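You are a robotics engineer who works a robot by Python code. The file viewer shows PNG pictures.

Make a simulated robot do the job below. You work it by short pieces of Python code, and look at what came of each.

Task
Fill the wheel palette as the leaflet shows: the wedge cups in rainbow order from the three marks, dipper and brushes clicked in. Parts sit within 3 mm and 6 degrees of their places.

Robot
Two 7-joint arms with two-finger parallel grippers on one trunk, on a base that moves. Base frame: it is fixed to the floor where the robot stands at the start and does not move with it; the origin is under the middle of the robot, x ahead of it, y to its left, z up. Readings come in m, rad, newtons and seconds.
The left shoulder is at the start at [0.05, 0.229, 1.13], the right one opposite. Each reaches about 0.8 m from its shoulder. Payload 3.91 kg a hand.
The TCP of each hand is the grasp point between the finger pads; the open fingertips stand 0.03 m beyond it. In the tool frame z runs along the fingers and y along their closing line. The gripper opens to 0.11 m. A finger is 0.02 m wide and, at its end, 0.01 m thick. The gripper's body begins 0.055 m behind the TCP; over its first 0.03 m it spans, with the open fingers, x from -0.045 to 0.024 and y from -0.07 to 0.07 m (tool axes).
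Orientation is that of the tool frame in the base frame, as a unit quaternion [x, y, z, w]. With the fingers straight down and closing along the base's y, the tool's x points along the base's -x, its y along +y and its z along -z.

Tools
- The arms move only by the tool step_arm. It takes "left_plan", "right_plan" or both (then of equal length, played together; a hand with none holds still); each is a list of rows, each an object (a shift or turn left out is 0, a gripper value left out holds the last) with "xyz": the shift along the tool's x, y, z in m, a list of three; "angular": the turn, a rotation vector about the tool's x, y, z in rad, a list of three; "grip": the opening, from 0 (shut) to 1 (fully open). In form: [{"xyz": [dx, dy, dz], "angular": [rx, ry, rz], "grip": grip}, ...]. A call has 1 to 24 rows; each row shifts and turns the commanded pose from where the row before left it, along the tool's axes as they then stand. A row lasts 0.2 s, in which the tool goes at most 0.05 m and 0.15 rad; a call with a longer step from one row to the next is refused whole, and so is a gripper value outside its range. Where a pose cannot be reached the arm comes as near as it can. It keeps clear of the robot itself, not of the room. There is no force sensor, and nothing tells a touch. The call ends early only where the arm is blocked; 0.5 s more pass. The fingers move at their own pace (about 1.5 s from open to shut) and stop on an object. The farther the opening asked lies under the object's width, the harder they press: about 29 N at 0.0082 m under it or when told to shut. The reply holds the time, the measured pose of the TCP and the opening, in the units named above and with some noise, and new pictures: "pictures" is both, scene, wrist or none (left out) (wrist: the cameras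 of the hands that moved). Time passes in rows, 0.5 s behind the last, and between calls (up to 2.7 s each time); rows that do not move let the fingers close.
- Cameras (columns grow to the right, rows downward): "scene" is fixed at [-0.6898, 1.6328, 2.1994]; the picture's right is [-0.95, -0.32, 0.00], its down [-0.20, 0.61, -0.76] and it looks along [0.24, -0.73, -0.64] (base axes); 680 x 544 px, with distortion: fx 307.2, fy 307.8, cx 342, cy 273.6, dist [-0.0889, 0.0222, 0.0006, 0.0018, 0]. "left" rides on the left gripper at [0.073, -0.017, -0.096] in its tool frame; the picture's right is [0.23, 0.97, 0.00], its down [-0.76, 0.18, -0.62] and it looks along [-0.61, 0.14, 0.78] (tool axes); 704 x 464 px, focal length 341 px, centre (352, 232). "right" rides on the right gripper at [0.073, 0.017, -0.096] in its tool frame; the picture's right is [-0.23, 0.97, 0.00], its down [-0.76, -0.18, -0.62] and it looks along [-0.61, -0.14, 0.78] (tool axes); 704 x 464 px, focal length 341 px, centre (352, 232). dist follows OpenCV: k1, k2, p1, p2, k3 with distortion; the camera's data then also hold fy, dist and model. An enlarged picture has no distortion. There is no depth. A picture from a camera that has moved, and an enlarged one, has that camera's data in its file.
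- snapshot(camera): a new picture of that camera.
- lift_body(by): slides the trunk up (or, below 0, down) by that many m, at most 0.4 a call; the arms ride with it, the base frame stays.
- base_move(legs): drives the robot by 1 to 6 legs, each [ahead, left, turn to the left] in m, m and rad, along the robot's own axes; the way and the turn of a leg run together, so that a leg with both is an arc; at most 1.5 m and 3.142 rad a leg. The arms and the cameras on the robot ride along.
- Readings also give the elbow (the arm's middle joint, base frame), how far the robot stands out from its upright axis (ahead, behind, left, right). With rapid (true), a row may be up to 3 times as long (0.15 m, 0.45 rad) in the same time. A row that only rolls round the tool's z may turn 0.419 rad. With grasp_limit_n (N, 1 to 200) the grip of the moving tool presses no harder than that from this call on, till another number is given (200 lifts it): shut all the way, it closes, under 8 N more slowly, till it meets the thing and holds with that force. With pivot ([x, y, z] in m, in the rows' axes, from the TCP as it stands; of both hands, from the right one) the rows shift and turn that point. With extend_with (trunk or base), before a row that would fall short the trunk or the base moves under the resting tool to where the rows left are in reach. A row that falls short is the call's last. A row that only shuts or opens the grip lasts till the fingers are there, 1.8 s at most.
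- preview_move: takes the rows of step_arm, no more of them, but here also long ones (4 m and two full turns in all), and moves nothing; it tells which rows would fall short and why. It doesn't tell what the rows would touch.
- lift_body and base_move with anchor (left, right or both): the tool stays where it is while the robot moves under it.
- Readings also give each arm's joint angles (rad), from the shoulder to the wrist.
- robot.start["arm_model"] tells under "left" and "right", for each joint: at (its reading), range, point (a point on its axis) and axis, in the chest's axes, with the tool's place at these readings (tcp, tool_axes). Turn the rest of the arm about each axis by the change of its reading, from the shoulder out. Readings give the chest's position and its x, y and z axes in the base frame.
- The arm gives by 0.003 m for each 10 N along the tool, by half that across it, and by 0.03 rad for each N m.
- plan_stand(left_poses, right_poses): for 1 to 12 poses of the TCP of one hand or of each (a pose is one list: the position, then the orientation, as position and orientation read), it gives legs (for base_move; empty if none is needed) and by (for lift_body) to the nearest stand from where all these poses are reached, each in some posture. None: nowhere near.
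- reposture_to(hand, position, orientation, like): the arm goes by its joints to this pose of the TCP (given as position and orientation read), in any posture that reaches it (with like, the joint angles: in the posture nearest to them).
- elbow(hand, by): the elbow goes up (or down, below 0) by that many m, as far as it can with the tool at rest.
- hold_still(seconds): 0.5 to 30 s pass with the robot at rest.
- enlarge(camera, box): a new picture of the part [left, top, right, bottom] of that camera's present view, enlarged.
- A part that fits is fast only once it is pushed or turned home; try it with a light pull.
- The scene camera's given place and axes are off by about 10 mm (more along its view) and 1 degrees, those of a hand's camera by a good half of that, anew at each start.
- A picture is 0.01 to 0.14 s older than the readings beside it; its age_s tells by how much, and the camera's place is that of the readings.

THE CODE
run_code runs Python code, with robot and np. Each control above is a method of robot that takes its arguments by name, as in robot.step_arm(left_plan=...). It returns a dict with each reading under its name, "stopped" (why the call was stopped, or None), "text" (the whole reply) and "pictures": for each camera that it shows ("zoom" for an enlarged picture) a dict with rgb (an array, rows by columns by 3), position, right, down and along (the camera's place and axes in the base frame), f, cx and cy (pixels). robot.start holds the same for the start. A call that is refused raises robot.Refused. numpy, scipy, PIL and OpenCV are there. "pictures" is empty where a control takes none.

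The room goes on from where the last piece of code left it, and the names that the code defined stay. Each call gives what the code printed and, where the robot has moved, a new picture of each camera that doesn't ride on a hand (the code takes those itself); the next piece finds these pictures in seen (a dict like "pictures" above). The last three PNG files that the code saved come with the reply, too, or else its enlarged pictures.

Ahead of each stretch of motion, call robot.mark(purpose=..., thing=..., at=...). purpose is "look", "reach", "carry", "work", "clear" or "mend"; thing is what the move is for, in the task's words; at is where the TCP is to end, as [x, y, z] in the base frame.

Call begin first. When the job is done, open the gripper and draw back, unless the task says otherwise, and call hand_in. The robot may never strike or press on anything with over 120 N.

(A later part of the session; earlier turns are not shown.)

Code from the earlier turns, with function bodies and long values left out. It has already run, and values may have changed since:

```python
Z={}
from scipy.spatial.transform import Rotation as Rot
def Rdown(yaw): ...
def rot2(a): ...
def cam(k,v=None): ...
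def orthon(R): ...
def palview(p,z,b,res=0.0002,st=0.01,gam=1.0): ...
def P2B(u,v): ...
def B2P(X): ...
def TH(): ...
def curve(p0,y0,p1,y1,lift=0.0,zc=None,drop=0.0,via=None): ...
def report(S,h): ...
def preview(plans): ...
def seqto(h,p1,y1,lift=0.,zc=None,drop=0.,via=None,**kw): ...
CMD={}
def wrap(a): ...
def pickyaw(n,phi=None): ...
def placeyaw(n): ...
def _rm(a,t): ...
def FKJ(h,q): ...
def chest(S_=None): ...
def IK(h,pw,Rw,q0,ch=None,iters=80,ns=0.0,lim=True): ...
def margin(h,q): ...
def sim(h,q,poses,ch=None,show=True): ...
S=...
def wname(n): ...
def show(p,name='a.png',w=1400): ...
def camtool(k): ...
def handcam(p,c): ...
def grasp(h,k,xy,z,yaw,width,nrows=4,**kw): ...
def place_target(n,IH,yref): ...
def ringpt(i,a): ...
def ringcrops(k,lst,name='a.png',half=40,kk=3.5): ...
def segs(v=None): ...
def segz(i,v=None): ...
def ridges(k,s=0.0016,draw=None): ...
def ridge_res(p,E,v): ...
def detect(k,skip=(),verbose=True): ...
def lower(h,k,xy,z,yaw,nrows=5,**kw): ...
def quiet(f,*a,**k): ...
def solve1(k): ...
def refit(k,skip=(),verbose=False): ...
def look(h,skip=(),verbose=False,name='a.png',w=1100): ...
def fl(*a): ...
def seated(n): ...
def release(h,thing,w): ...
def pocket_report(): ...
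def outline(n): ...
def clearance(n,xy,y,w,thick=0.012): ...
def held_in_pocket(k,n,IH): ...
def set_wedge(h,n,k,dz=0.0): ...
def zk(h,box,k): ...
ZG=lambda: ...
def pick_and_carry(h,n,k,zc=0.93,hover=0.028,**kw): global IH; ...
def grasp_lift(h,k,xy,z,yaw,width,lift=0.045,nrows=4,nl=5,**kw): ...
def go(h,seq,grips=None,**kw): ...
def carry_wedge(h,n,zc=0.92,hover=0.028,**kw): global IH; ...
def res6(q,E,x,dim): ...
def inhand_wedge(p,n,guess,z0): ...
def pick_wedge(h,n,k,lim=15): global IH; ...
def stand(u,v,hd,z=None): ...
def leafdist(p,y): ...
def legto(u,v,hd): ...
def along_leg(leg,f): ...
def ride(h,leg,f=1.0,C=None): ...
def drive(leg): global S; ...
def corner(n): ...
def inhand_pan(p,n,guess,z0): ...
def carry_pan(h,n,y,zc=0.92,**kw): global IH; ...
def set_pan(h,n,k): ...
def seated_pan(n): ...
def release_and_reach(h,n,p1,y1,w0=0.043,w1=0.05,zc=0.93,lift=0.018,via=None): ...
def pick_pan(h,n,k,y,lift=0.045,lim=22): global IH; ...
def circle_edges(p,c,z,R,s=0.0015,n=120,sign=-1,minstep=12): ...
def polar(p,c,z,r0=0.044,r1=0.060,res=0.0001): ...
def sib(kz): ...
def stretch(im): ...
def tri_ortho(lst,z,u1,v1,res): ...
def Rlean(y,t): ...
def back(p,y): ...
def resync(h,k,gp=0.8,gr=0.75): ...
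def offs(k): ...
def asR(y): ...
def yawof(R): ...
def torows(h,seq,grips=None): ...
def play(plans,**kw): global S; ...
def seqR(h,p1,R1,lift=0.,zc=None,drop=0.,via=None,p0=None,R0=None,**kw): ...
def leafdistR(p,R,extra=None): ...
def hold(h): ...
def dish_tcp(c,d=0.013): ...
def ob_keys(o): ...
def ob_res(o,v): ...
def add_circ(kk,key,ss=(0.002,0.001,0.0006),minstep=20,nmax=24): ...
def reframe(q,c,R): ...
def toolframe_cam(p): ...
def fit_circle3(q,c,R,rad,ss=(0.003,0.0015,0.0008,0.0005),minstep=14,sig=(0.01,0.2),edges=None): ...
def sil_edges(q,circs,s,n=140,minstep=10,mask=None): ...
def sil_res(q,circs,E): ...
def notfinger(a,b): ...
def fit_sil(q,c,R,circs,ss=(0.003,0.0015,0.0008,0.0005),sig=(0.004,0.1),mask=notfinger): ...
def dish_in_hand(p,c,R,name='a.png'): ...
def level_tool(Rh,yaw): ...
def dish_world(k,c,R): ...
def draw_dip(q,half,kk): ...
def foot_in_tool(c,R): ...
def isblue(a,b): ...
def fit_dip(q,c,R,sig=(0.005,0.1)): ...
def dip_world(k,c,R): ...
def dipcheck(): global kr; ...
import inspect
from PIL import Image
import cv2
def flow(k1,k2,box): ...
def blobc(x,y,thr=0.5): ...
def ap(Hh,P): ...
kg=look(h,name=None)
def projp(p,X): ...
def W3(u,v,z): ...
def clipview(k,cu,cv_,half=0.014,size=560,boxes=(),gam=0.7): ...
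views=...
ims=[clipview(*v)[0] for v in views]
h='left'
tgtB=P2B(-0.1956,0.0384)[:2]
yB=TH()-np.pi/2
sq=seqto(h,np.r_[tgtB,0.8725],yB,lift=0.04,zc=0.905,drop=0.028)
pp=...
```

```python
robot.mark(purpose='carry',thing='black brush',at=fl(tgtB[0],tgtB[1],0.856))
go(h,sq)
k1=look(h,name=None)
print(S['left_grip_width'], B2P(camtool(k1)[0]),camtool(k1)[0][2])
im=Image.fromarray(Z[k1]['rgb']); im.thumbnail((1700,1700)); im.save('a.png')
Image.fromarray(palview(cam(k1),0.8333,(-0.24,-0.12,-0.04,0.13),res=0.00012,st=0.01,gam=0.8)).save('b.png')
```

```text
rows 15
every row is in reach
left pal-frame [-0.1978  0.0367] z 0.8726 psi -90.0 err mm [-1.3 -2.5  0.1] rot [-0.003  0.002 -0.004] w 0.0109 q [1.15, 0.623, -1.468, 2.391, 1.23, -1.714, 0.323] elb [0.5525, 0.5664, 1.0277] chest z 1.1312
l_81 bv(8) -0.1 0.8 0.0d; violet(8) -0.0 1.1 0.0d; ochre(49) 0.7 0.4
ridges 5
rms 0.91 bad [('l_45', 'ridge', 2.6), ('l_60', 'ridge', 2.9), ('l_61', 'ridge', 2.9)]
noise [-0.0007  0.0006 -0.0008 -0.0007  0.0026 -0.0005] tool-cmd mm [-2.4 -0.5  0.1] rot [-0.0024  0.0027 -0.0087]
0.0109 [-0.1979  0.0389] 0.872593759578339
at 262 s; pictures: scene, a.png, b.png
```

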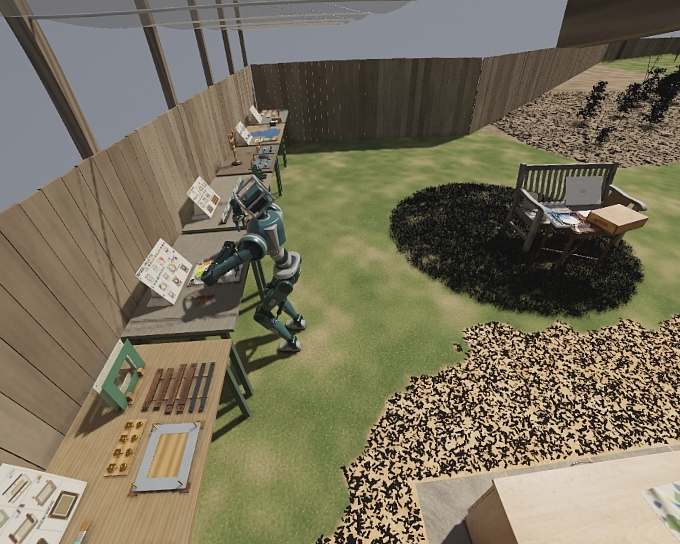

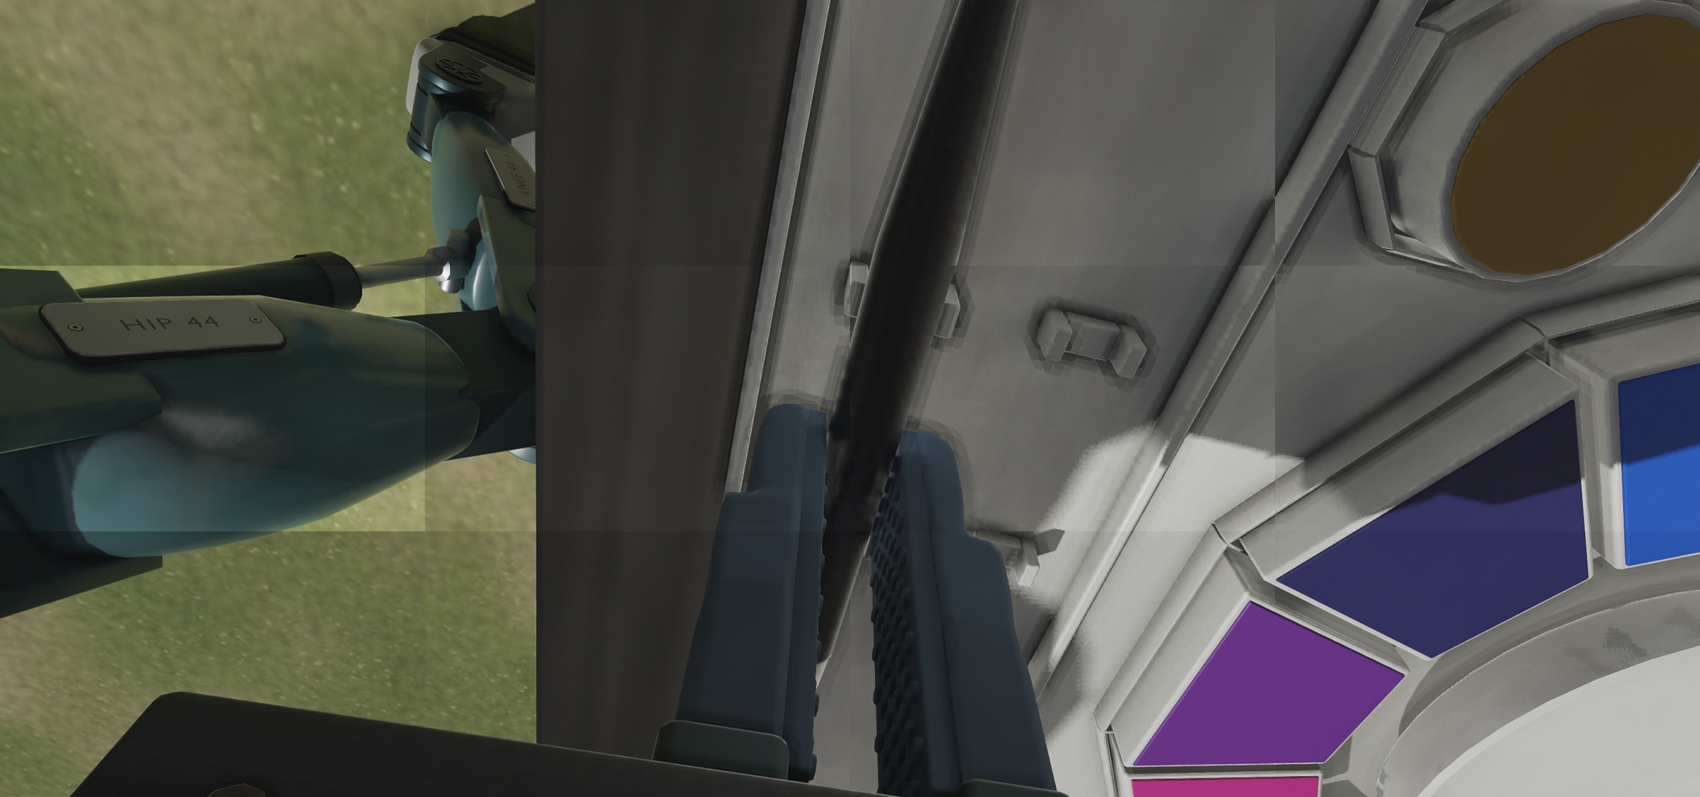

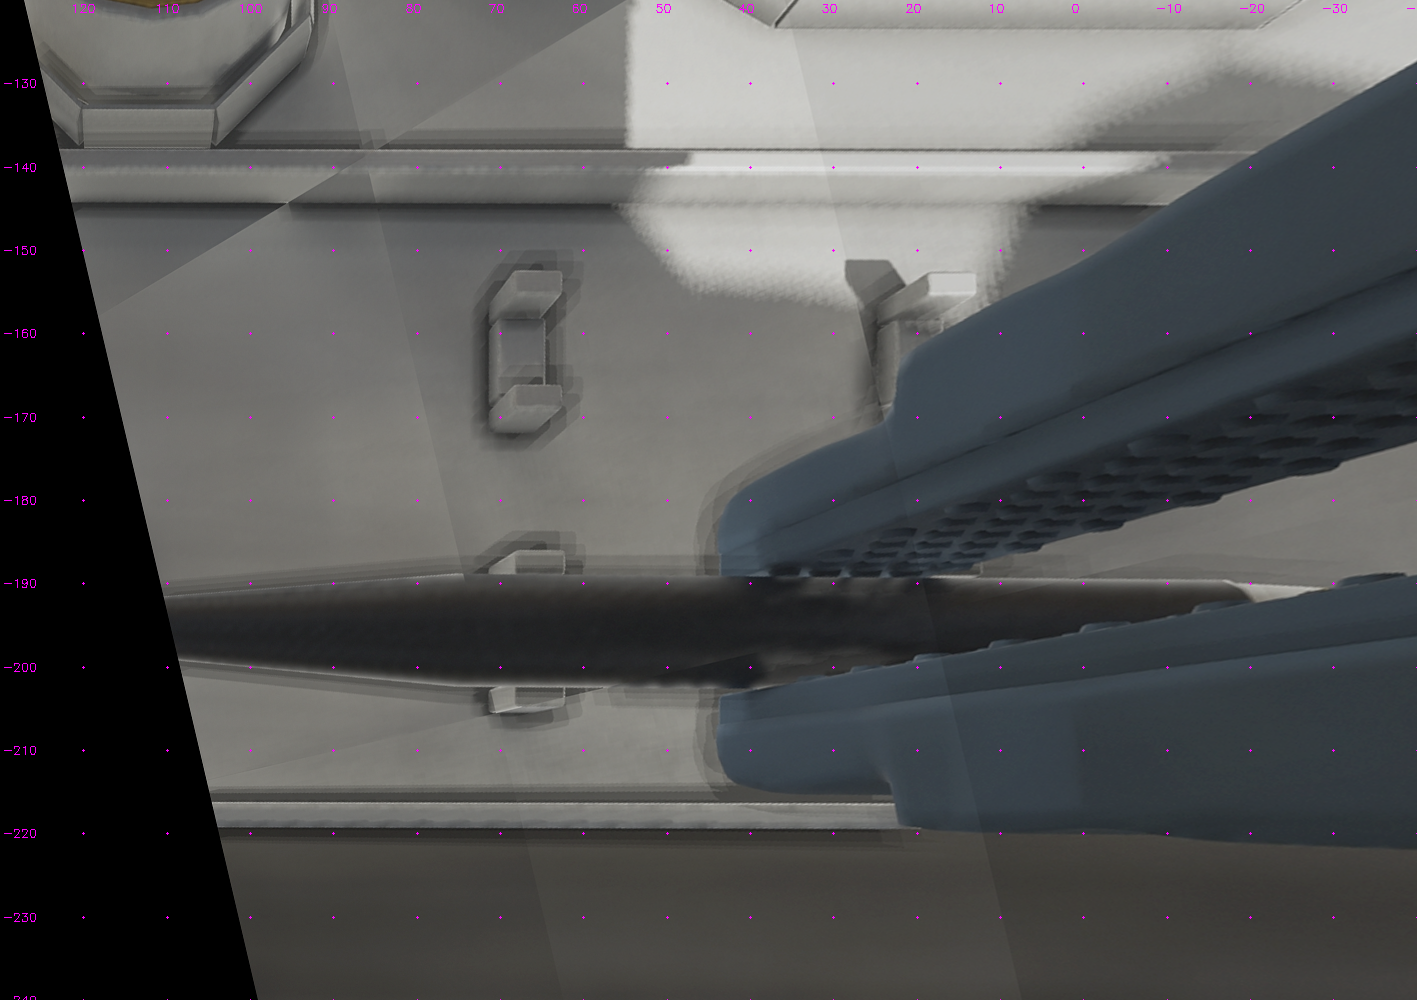

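```python
robot.mark(purpose='carry',thing='black brush',at=fl(tgtB[0],tgtB[1],0.856))
lower(h,k1,tgtB,0.862,yB,nrows=3)
k2=look(h,name=None)
t,R=camtool(k2)
print(S['left_grip_width'], B2P(t),t[2], (R*Rdown(yB).inv()).as_rotvec())
Image.fromarray(palview(cam(k2),0.8333,(-0.225,-0.145,-0.04,0.13),res=0.00012,st=0.01,gam=0.8)).save('a.png')
Image.fromarray(palview(cam(k2),t[2]-0.0232,(-0.225,-0.145,-0.04,0.13),res=0.00012,st=0.01,gam=0.8)).save('b.png')
```

```text
resync [-1.9 -0.4  0.1] [-0.0021  0.0019 -0.0053]
offset [0.  0.  0.4] [0. 0. 0.] shift [  1.9   0.4 -11. ]
left pal-frame [-0.1944  0.0368] z 0.8614 psi -90.0 err mm [ 1.7 -1.  -0.2] rot [0.007 0.003 0.006] w 0.0109 q [1.133, 0.621, -1.491, 2.368, 1.197, -1.703, 0.314] elb [0.5459, 0.5646, 1.0191] chest z 1.1311
l_82 bv(8) -0.7 0.9 0.1d; violet(6) -0.7 1.0 0.0d; ochre(47) -0.6 0.4
ridges 5
rms 0.91 bad [('l_45', 'ridge', 2.6), ('l_60', 'ridge', 2.9), ('l_61', 'ridge', 2.9)]
noise [-0.0001  0.0008 -0.0004 -0.0004  0.0027 -0.0006] tool-cmd mm [0.4 0.1 0.1] rot [0.0075 0.0056 0.0015]
0.0109 [-0.1952  0.0384] 0.8616825469403949 [0.0075 0.0056 0.0015]
at 263 s; pictures: scene, a.png, b.png
```

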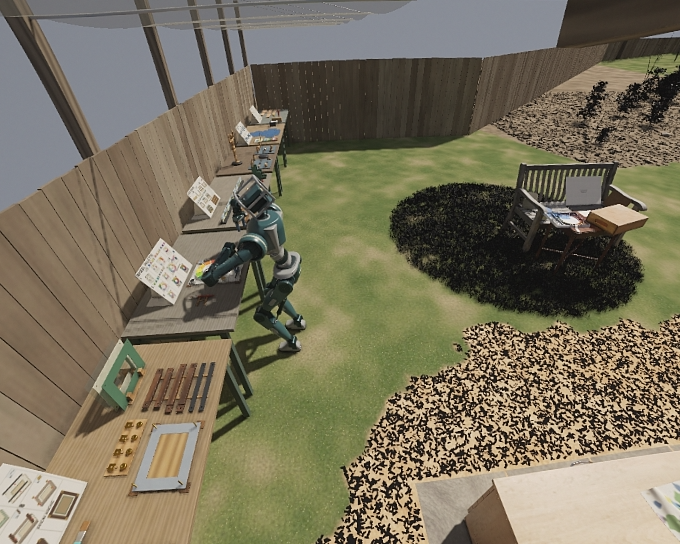

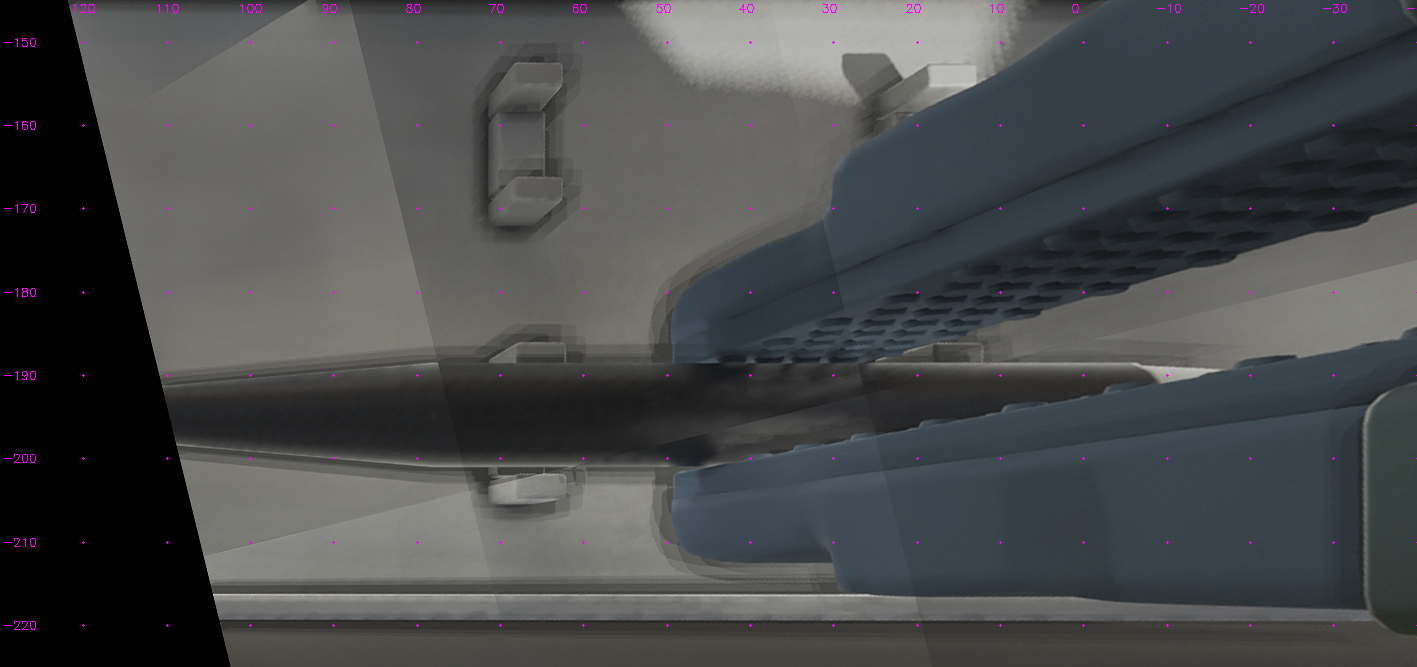

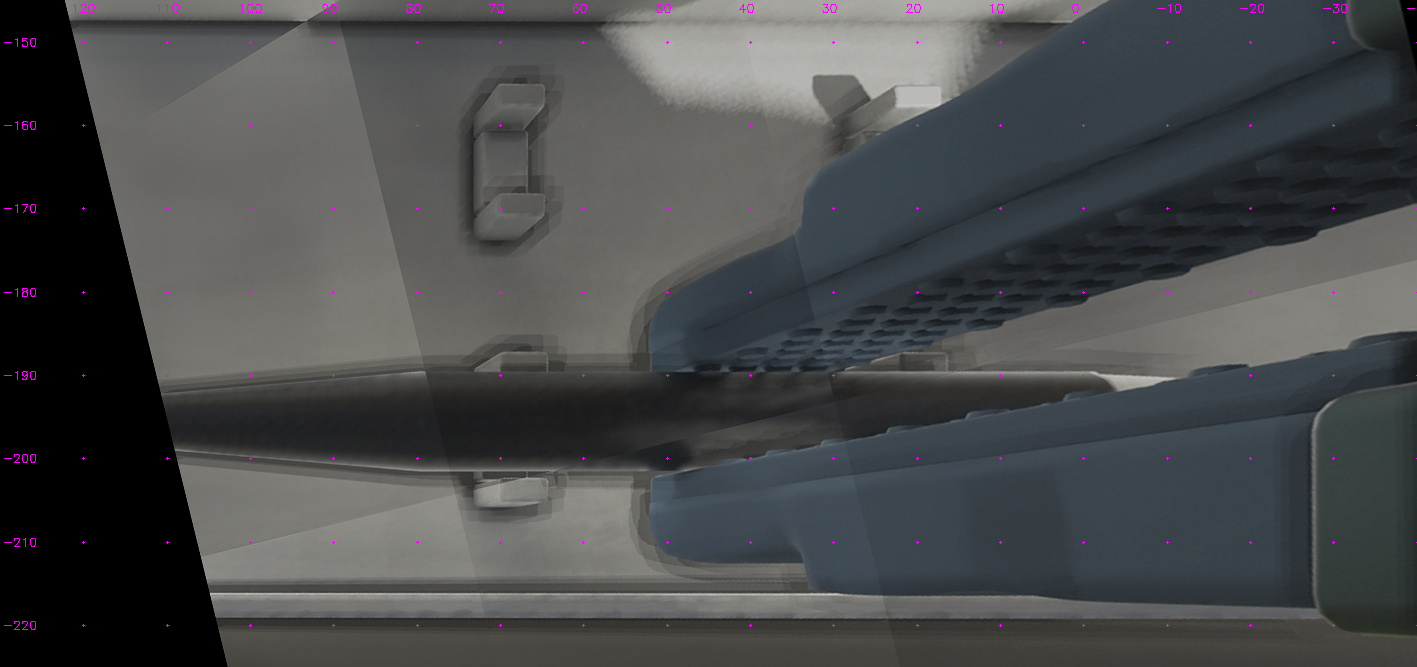

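```python
tgtB=P2B(-0.1957,0.0388)[:2]
robot.mark(purpose='work',thing='black brush',at=fl(tgtB[0],tgtB[1],0.8555))
resync(h,k2,0.8,0.6)
seq=[(np.r_[tgtB,z],yB) for z in (0.8592,0.8560,0.8528,0.8498,0.8478,0.8478)]
play({h:(seq,)})
k3=look(h,name=None)
t,R=camtool(k3)
print(S['left_grip_width'], B2P(t),t[2], (R*Rdown(yB).inv()).as_rotvec())
Image.fromarray(palview(cam(k3),0.8323,(-0.225,-0.145,-0.04,0.13),res=0.00012,st=0.01,gam=0.8)).save('a.png')
def handcrop(k,box=(960,0,1320,900)):
    return Z[k]['rgb'][box[1]:box[3],box[0]:box[2]]
im=np.hstack([handcrop(k) for k in (kg,k1,k2,k3)]); Image.fromarray((255*(im/255.)**0.6).astype(np.uint8)).save('b.png')
```

```text
resync [0.3 0.1 0.1] [0.0043 0.0027 0.0019]
left pal-frame [-0.1942  0.0384] z 0.8576 psi -90.0 err mm [1.5 0.2 9.8] rot [-0.003 -0.015  0.004] w 0.0109 q [1.121, 0.635, -1.499, 2.377, 1.162, -1.688, 0.307] elb [0.5432, 0.5685, 1.0193] chest z 1.1319
l_83 bv(8) 0.8 0.3 0.1d; violet(6) 0.9 0.5 0.1d; ochre(44) 0.7 -0.2
ridges 5
rms 0.91 bad [('l_45', 'ridge', 2.6), ('l_60', 'ridge', 2.8), ('l_61', 'ridge', 2.9)]
noise [-0.0007  0.0001 -0.0012 -0.0022  0.0036 -0.0005] tool-cmd mm [-0.1  0.5  9.6] rot [-0.0001 -0.0123  0.0005]
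0.0109 [-0.1956  0.0393] 0.857402639133306 [-0.0001 -0.0123  0.0005]
at 265 s; pictures: scene, a.png, b.png
```

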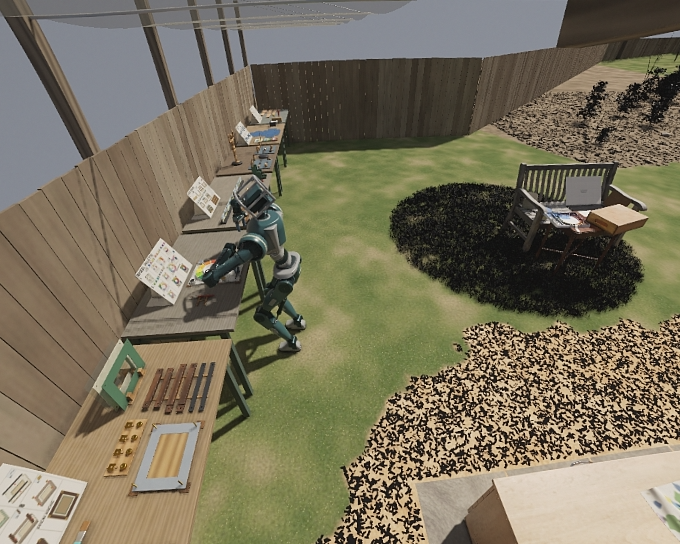

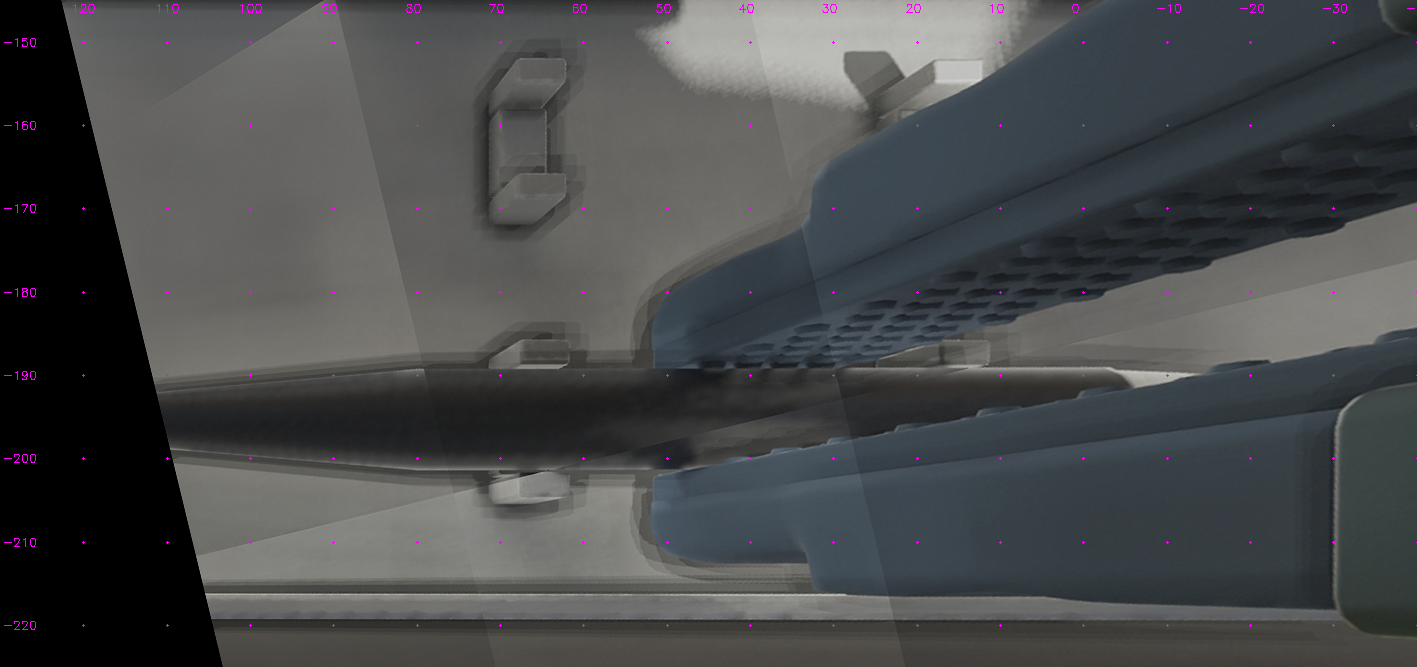

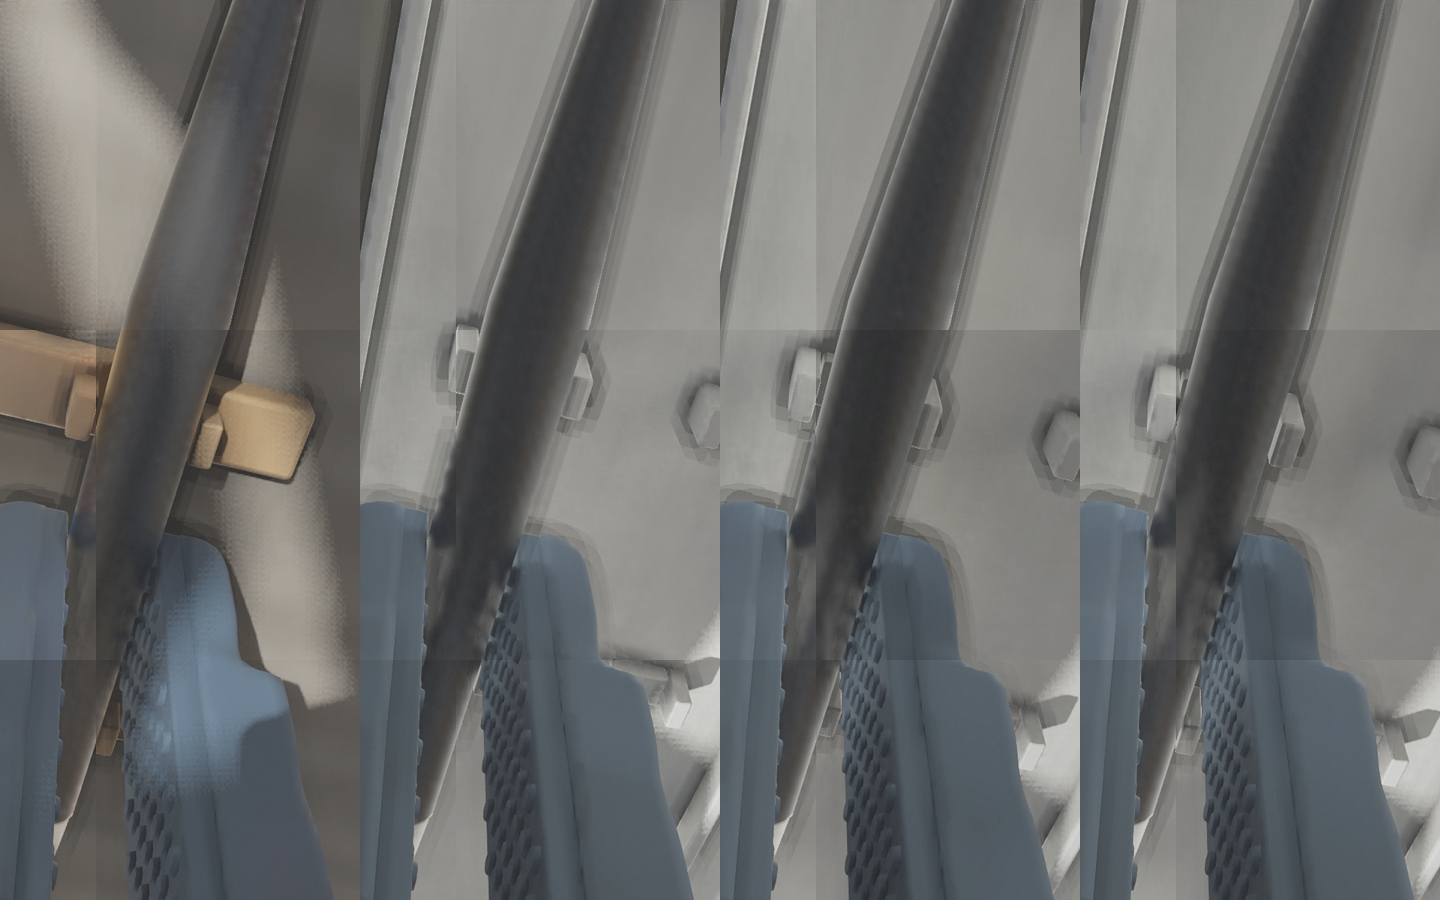

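```python
robot.mark(purpose='work',thing='black brush',at=fl(tgtB[0],tgtB[1],0.8574))
seq=[(np.r_[tgtB,z],yB) for z in (0.8526,0.8568,0.8590)]
play({h:(seq,)})
k4=look(h,name=None)
t,R=camtool(k4)
print(S['left_grip_width'], B2P(t),t[2], (R*Rdown(yB).inv()).as_rotvec())
for box in ((400,100,500,180),(500,170,700,320),(560,10,700,130),(300,20,360,150)): print(flow(k3,k4,box),flow(k2,k4,box))
im=np.hstack([handcrop(k,(960,200,1480,800)) for k in (k2,k3,k4)]); Image.fromarray((255*(im/255.)**0.6).astype(np.uint8)).save('b.png')
```

```text
left pal-frame [-0.1951  0.0391] z 0.8583 psi -90.0 err mm [ 0.4  0.5 -0.7] rot [ 0.003 -0.007  0.006] w 0.0109 q [1.126, 0.635, -1.494, 2.381, 1.178, -1.695, 0.311] elb [0.5458, 0.5695, 1.0191] chest z 1.1314
l_84 bv(8) -0.6 1.3 0.1d; violet(6) -0.6 1.3 0.0d; ochre(47) -0.7 1.1
ridges 6
rms 0.91 bad [('l_45', 'ridge', 2.6), ('l_60', 'ridge', 2.8), ('l_61', 'ridge', 2.9)]
noise [ 0.0001  0.001   0.0005 -0.0003  0.0021 -0.0008] tool-cmd mm [-0.4  1.2  0.3] rot [ 0.0006 -0.0057  0.0016]
0.0109 [-0.1956  0.0401] 0.8593001910605963 [ 0.0006 -0.0057  0.0016]
(-1.44, 0.21) (0.49, 5.75)
(-2.01, -0.5) (0.11, 4.49)
(-3.66, 0.97) (2.07, 8.59)
(2.02, -5.92) (0.25, 3.3)
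at 266 s; pictures: scene, b.png
```

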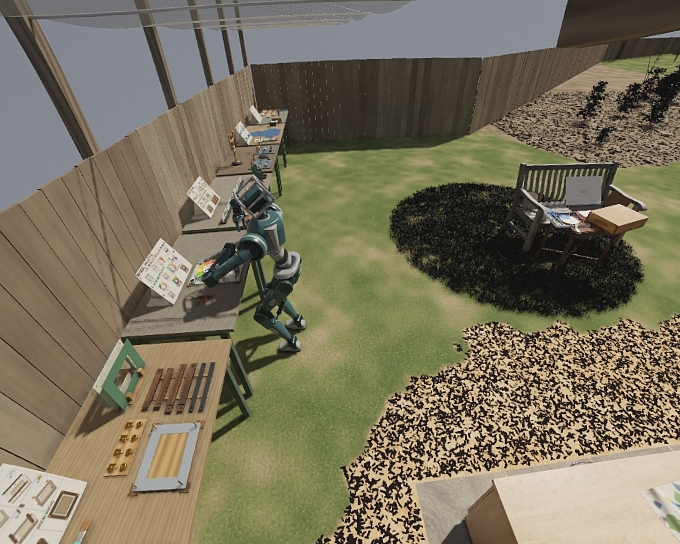

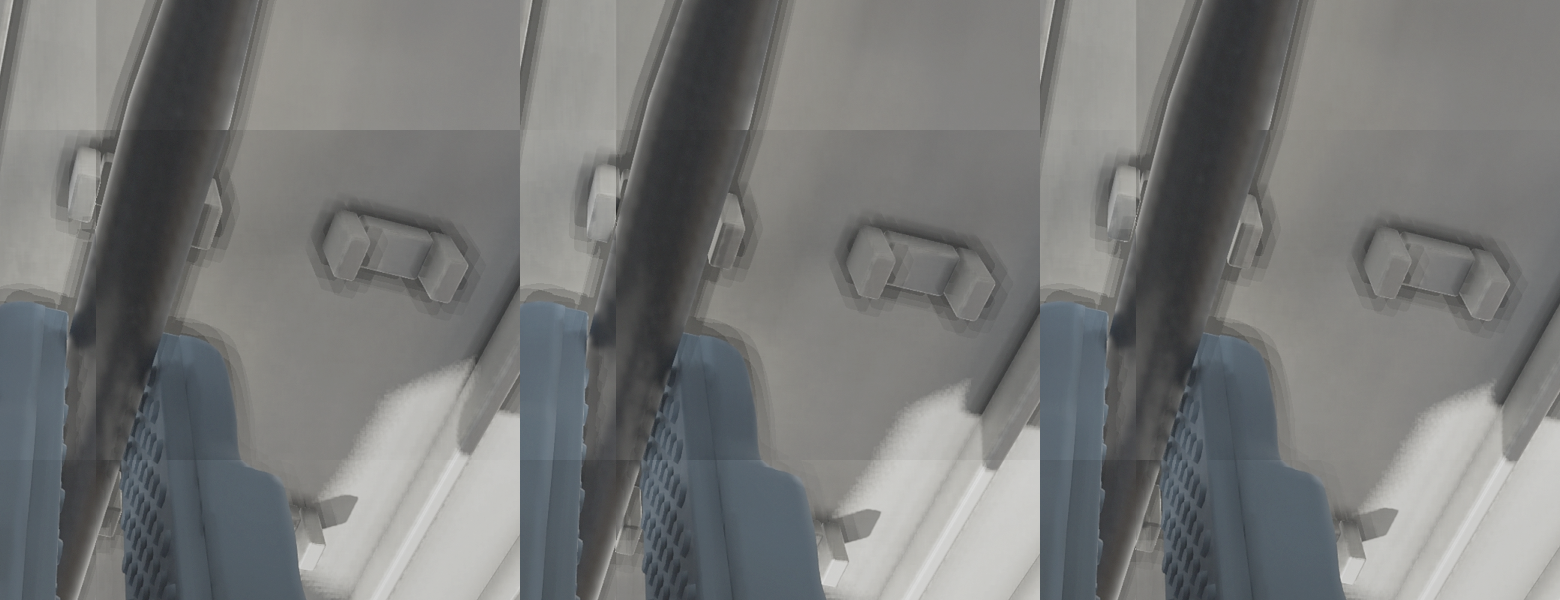

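```python
from scipy.optimize import least_squares
def gray(k):
    g=cv2.cvtColor(Z[k]['rgb'],cv2.COLOR_RGB2GRAY).astype(np.float32); g=np.log(g+8)
    return cv2.GaussianBlur(g,(0,0),1.0)-cv2.GaussianBlur(g,(0,0),8)
def patchshift(A,B,x,y,r=22,s=40,guess=(0,0)):
    x=int(round(x));y=int(round(y)); gx,gy=int(round(guess[0])),int(round(guess[1]))
    if y-r<0 or x-r<0 or y+gy-r-s<0 or x+gx-r-s<0 or y+gy+r+s>=A.shape[0] or x+gx+r+s>=A.shape[1] or y+r>=A.shape[0] or x+r>=A.shape[1]: return None
    T=A[y-r:y+r+1,x-r:x+r+1]; I=B[y+gy-r-s:y+gy+r+s+1,x+gx-r-s:x+gx+r+s+1]
    c=cv2.matchTemplate(I,T,cv2.TM_CCOEFF_NORMED); j,i=np.unravel_index(c.argmax(),c.shape)
    if not(0<i<2*s and 0<j<2*s): return None
    P=c[j-1:j+2,i-1:i+2].astype(float); g=np.array([(P[1,2]-P[1,0])/2,(P[2,1]-P[0,1])/2]); Hs=np.array([[P[1,2]-2*P[1,1]+P[1,0],(P[2,2]-P[2,0]-P[0,2]+P[0,0])/4],[0,P[2,1]-2*P[1,1]+P[0,1]]]); Hs[1,0]=Hs[0,1]
    d=-np.linalg.solve(Hs,g)
    return np.array([x,y]),np.array([i-s+gx,j-s+gy])+np.clip(d,-1,1),c[j,i]
def ray(p,u,v): return np.array(p['along'])+(u-p['cx'])/p['f']*np.array(p['right'])+(v-p['cy'])/p['f']*np.array(p['down'])
def relpose(ka,kb_,feats,at,verbose=False,r=22):
    A,B=gray(ka),gray(kb_); p=cam(ka); q=cam(kb_); X=[];Y=[]
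    for (u,v,z) in feats:
        Xw=W3(u,v,z); (uv,),_=projp(p,Xw); (uv2,),_=projp(q,Xw)
        m=patchshift(A,B,uv[0],uv[1],r=r,s=14,guess=uv2-uv)
        if m is None or m[2]<0.75:
            if verbose: print('skip',u,v,None if m is None else m[2])
            continue
        d=ray(p,*m[0]); Xw=np.array(p['position'])+d*(z-p['position'][2])/d[2]; X.append(Xw); Y.append(m[0]+m[1])
        if verbose: print(u,v,m[0],m[1].round(2),round(m[2],2))
    X=np.array(X);Y=np.array(Y)
    def f(x):
        Xl=Rot.from_rotvec(x[3:]).inv().apply(X-at-x[:3])+at
        return (projp(p,Xl)[0]-Y).ravel()
    s=least_squares(f,np.zeros(6),x_scale=[1e-3]*3+[1e-2]*3,loss='soft_l1',f_scale=0.5)
    C=np.linalg.inv(s.jac.T@s.jac)*max(np.mean(s.fun**2),0.04); Rp=np.eye(3); Rp[:2,:2]=rot2(TH()).T
    print(ka,'->',kb_,'n',len(X),'shift uvz mm',(Rp@s.x[:3]*1e3).round(2),'sd',(np.sqrt(np.diag(C))[:3]*1e3).round(2),'rot uvz',(Rp@s.x[3:]).round(4),'rms',np.sqrt(np.mean(s.fun**2)).round(2))
    return s.x
c30=np.radians(15)
feats=[(-0.1535,0.065,0.832),(-0.1675,0.065,0.832),(-0.1540,0.0135,0.832),(-0.1330,0.104,0.831),(-0.1310,0.120,0.831),(-0.1205,0.0915,0.831),
       (-0.119,0.032,0.831),(-0.119,-0.032,0.831),(-0.087,0.087,0.831),(-0.1115,0.026,0.839),(-0.1115,-0.026,0.839),(-0.1095,0.033,0.839),(-0.0835,0.078,0.839),(-0.068,0.0155,0.839),(-0.067,0.021,0.839),(-0.052,0.047,0.839)]
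at=W3(-0.1956,0.04,0.8325)
relpose(k3,k4,feats,at,verbose=True); relpose(k2,k3,feats,at); relpose(k2,k4,feats,at); relpose(k1,k2,feats,at+[0,0,0.005])
p=cam(k3); im=p['rgb'].copy()
for f_ in feats:
    (uv,),_=projp(p,W3(*f_)); cv2.rectangle(im,(int(uv[0])-22,int(uv[1])-22),(int(uv[0])+22,int(uv[1])+22),(255,0,255),1)
Image.fromarray(im[:,700:]).save('a.png')
```

```text
-0.1535 0.065 [1414  499] [-5.03 -0.07] 0.98
-0.1675 0.065 [1314  476] [-3.75 -0.09] 0.97
-0.154 0.0135 [1267  778] [-0.7  -2.03] 0.96
-0.133 0.104 [1738  226] [-10.93   4.89] 0.98
-0.131 0.12 [1856   68] [-14.02   8.25] 0.99
-0.1205 0.0915 [1761  359] [-10.3    3.02] 0.98
-0.119 0.032 [1520  727] [-5.1  -1.08] 0.99
skip -0.119 -0.032 None
-0.087 0.087 [1964  453] [-11.46   2.29] 0.98
-0.1115 0.026 [1562  797] [-6.01 -2.12] 0.99
skip -0.1115 -0.026 None
-0.1095 0.033 [1599  767] [-6.39 -1.98] 0.99
-0.0835 0.078 [1976  550] [-12.81   0.93] 1.0
-0.068 0.0155 [1761  883] [-6.49 -1.24] 0.99
-0.067 0.021 [1788  863] [-6.97 -1.25] 0.99
-0.052 0.047 [1989  765] [-10.33  -0.38] 0.98
l_83 -> l_84 n 14 shift uvz mm [-0.2   0.81  1.79] sd [0.05 0.04 0.12] rot uvz [0.0036 0.0043 0.0016] rms 0.43
l_82 -> l_83 n 14 shift uvz mm [-0.03  0.52 -4.18] sd [0.05 0.04 0.12] rot uvz [-0.0113 -0.0121 -0.0002] rms 0.41
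l_82 -> l_84 n 14 shift uvz mm [-0.26  1.35 -2.33] sd [0.06 0.04 0.12] rot uvz [-0.008  -0.0075  0.0013] rms 0.48
l_81 -> l_82 n 13 shift uvz mm [  2.87  -0.02 -11.15] sd [0.1  0.06 0.26] rot uvz [ 0.0111 -0.0005  0.0083] rms 0.63
at 266 s; pictures: a.png
```

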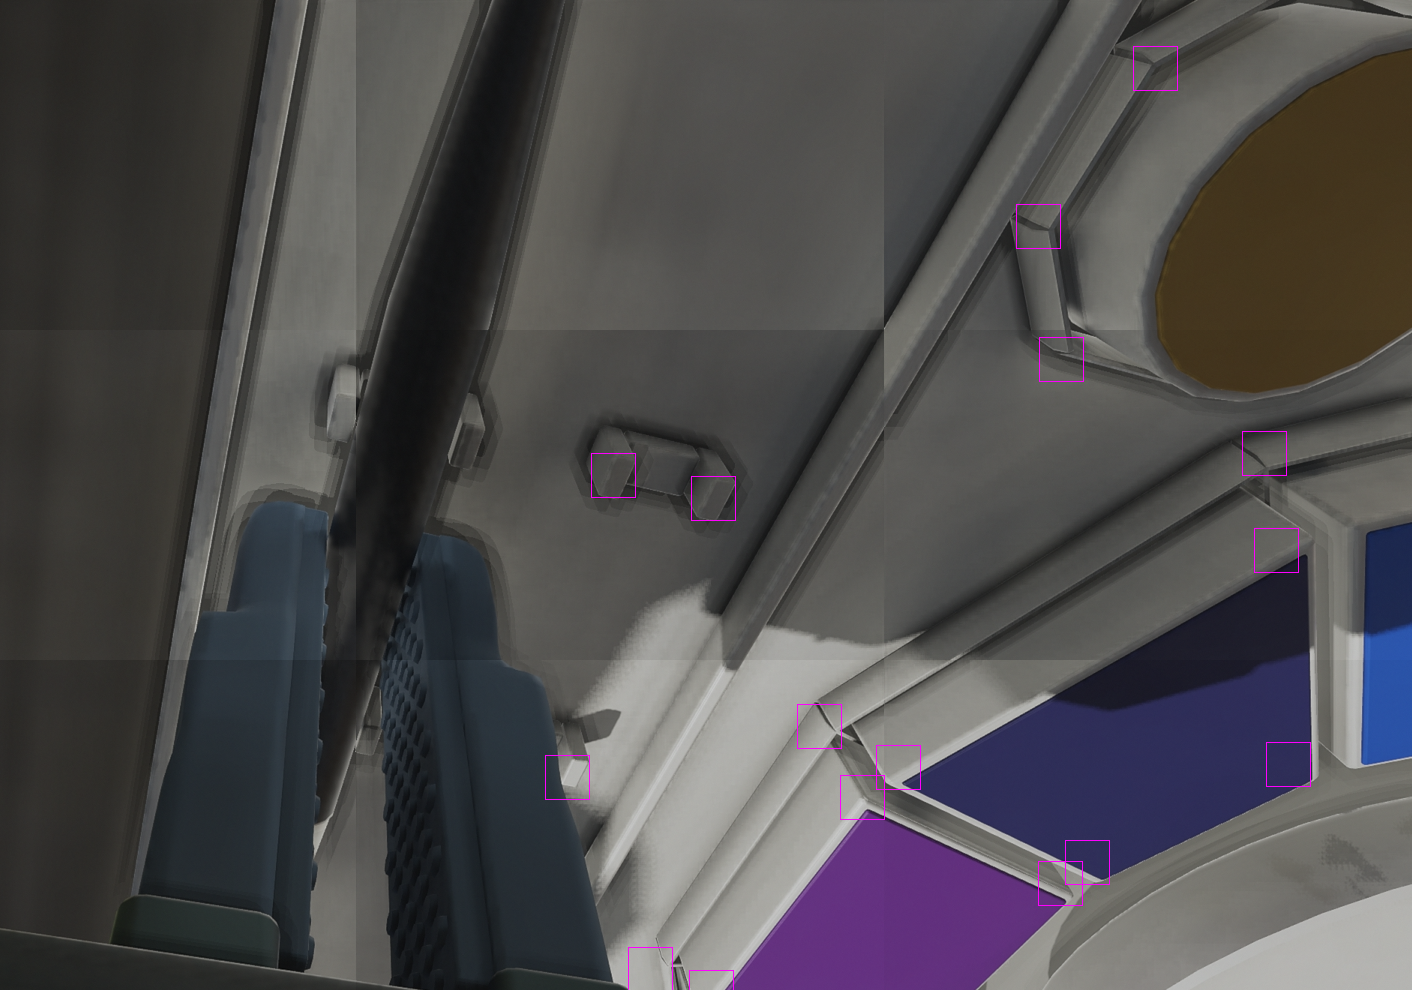

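```python
def edge_profile(k,rows,side,x0f,w=9):
    g=cv2.cvtColor(Z[k]['rgb'],cv2.COLOR_RGB2GRAY).astype(np.float32); g=cv2.GaussianBlur(g,(0,0),0.8); out=[]
    for y in rows:
        x0=int(round(x0f(y))); seg=g[y,x0-w:x0+w+1]; d=np.gradient(seg)*side; i=int(np.argmax(d[1:-1]))+1
        den=d[i-1]-2*d[i]+d[i+1]; out.append(x0-w+i+(0.5*(d[i-1]-d[i+1])/den if den<0 else 0))
    return np.array(out)
A3,A4,A2=gray(k3),gray(k4),gray(k2)
for nm,(x,y,r) in {'ferrule':(1022,822,9),'taperL':(1090,305,25),'taperR':(1190,330,25),'fingerL':(1000,510,20),'fingerR':(1150,545,20)}.items():
    print(nm,[ (None if m is None else (m[1].round(2),round(float(m[2]),2))) for m in (patchshift(A2,A3,x,y,r=r,s=6),patchshift(A3,A4,x,y,r=r,s=6))])
ims=[]
for k in (kg,k2,k3,k4):
    a=Z[k]['rgb'][670:870,980:1120]; a=cv2.resize(a,None,fx=3,fy=3,interpolation=cv2.INTER_CUBIC); ims.append((255*np.clip(a/170.,0,1)**0.6).astype(np.uint8))
ims2=[]
for k in (kg,k2,k3,k4):
    a=Z[k]['rgb'][340:600,1000:1210]; a=cv2.resize(a,None,fx=2,fy=2,interpolation=cv2.INTER_CUBIC); ims2.append((255*np.clip(a/150.,0,1)**0.6).astype(np.uint8))
Image.fromarray(np.vstack([np.hstack(ims2),np.hstack(ims)])).save('a.png')
```

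```text
ferrule [(array([0.02, 0.13]), 1.0), (array([ 0.12, -0.14]), 1.0)]
taperL [(array([-0.09, -0.16]), 0.96), (array([ 0.89, -2.45]), 0.99)]
taperR [(array([-0.27,  0.05]), 0.96), (array([0.27, 0.06]), 0.97)]
fingerL [(array([-0.17, -0.04]), 0.95), (array([ 0.1 , -0.01]), 0.98)]
fingerR [(array([ 0.37, -0.08]), 0.93), (array([-0.23,  0.01]), 0.98)]
at 266 s; pictures: a.png
```

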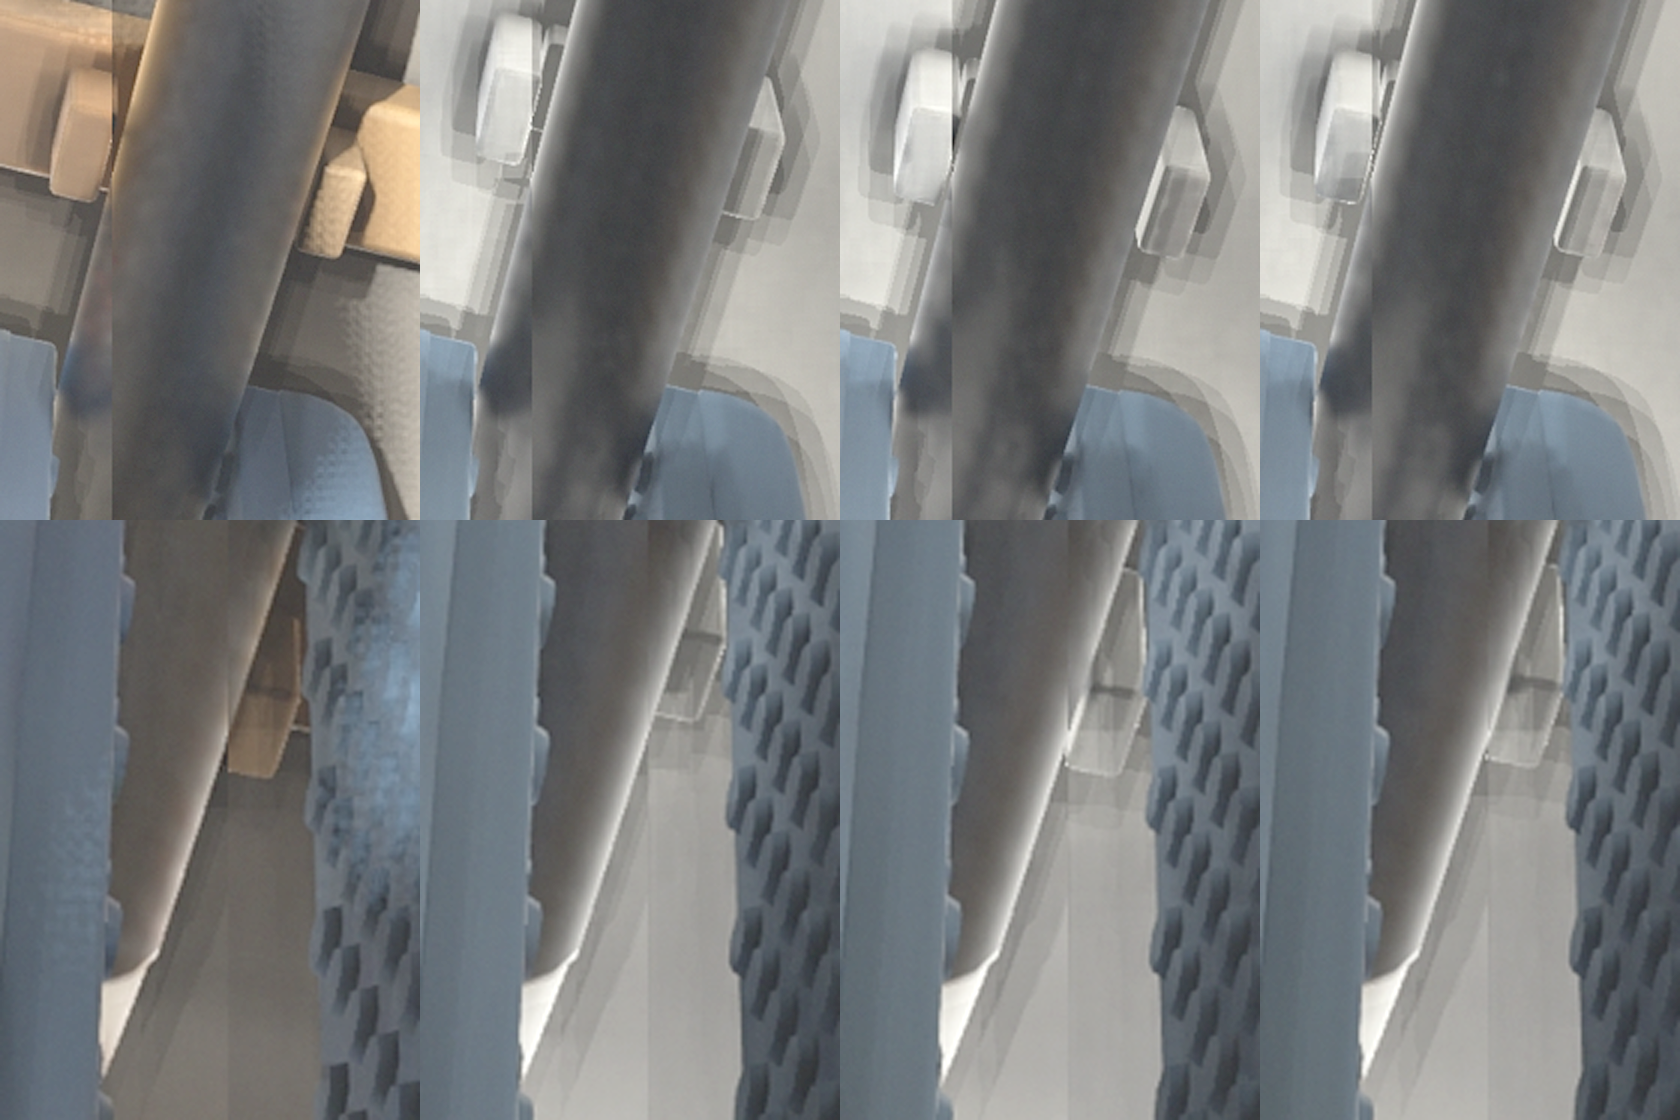

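```python
featsR=[(-0.1535,0.015,0.832),(-0.1675,0.015,0.832),(-0.2185,-0.1385,0.830),(-0.119,-0.032,0.831),(-0.119,0.032,0.831),(-0.1115,-0.026,0.839),(-0.1115,0.026,0.839),(-0.1095,-0.033,0.839),(-0.068,-0.0155,0.839),(-0.067,-0.021,0.839),(-0.068,0.0155,0.839),(-0.232,-0.112,0.828),(-0.232,-0.140,0.828),(-0.222,-0.112,0.828),(-0.219,-0.152,0.828)]
atD=W3(-0.178,-0.1042,0.826)
p=cam('r_68'); im=p['rgb'].copy()
for f_ in featsR:
    (uv,),_=projp(p,W3(*f_)); cv2.rectangle(im,(int(uv[0])-22,int(uv[1])-22),(int(uv[0])+22,int(uv[1])+22),(255,0,255),1)
Image.fromarray(im[:,400:]).save('a.png')
for k in ['r_67','r_69','r_70','r_71','r_72','r_73','r_74','r_75','r_76','r_77','r_78']:
    C=Z[k]['CMD']; C=C if 'p' in C else C['right']
    print('cmd',((C['p']-np.array([0.6665,0.1472,0.8746]))*1e3).round(1),end=' ')
    relpose('r_68',k,featsR,atD)
```

```text
cmd [ 0.  -0.   5.6] r_68 -> r_67 n 12 shift uvz mm [ 0.35 -0.15  6.32] sd [0.05 0.04 0.12] rot uvz [-0.0023 -0.0011 -0.0005] rms 0.44
cmd [ 0. -0. -0.] r_68 -> r_69 n 15 shift uvz mm [ 0. -0. -0.] sd [0.01 0.01 0.04] rot uvz [0.0001 0.     0.    ] rms 0.02
cmd [ 0.  -0.  -6.5] r_68 -> r_70 n 15 shift uvz mm [-0.16  0.1   0.08] sd [0.05 0.04 0.12] rot uvz [ 0.0007 -0.0004  0.0002] rms 0.58
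cmd [ 0.  -0.   3.6] r_68 -> r_71 n 15 shift uvz mm [-0.09  0.13  0.05] sd [0.07 0.06 0.18] rot uvz [ 0.0018 -0.0006  0.0012] rms 0.84
cmd [ 0.  -0.   5.4] r_68 -> r_72 n 14 shift uvz mm [ 0.25 -0.08  4.72] sd [0.32 0.3  0.79] rot uvz [-0.0004 -0.0006 -0.0012] rms 3.1
cmd [ 0.  -0.  -6.5] r_68 -> r_73 n 15 shift uvz mm [ 0.36 -0.15 -0.21] sd [0.1  0.08 0.26] rot uvz [ 0.0032 -0.0026  0.0004] rms 1.18
cmd [ 0.  -0.   2.6] r_68 -> r_74 n 15 shift uvz mm [ 0.36 -0.1   1.54] sd [0.15 0.16 0.41] rot uvz [-0.0005  0.0006 -0.0014] rms 1.9
cmd [-0.4  0.1  0. ] r_68 -> r_75 n 15 shift uvz mm [0.   0.07 0.01] sd [0.02 0.02 0.05] rot uvz [-0.0008  0.0014 -0.0001] rms 0.28
cmd [-0.4  0.1 -8.4] r_68 -> r_76 n 15 shift uvz mm [ 0.13  0.26 -0.21] sd [0.18 0.17 0.45] rot uvz [ 0.0055 -0.0027  0.0035] rms 1.98
cmd [-0.4  0.1  2.4] r_68 -> r_77 n 15 shift uvz mm [-0.15  0.07 -0.44] sd [0.07 0.06 0.18] rot uvz [-0.0002  0.0016  0.0056] rms 0.82
cmd [-0.4  0.1 -0.4] r_68 -> r_78 n 14 shift uvz mm [-0.12  0.01 -1.14] sd [0.17 0.17 0.46] rot uvz [0.0009 0.0029 0.0059] rms 1.99
at 266 s; pictures: a.png
```

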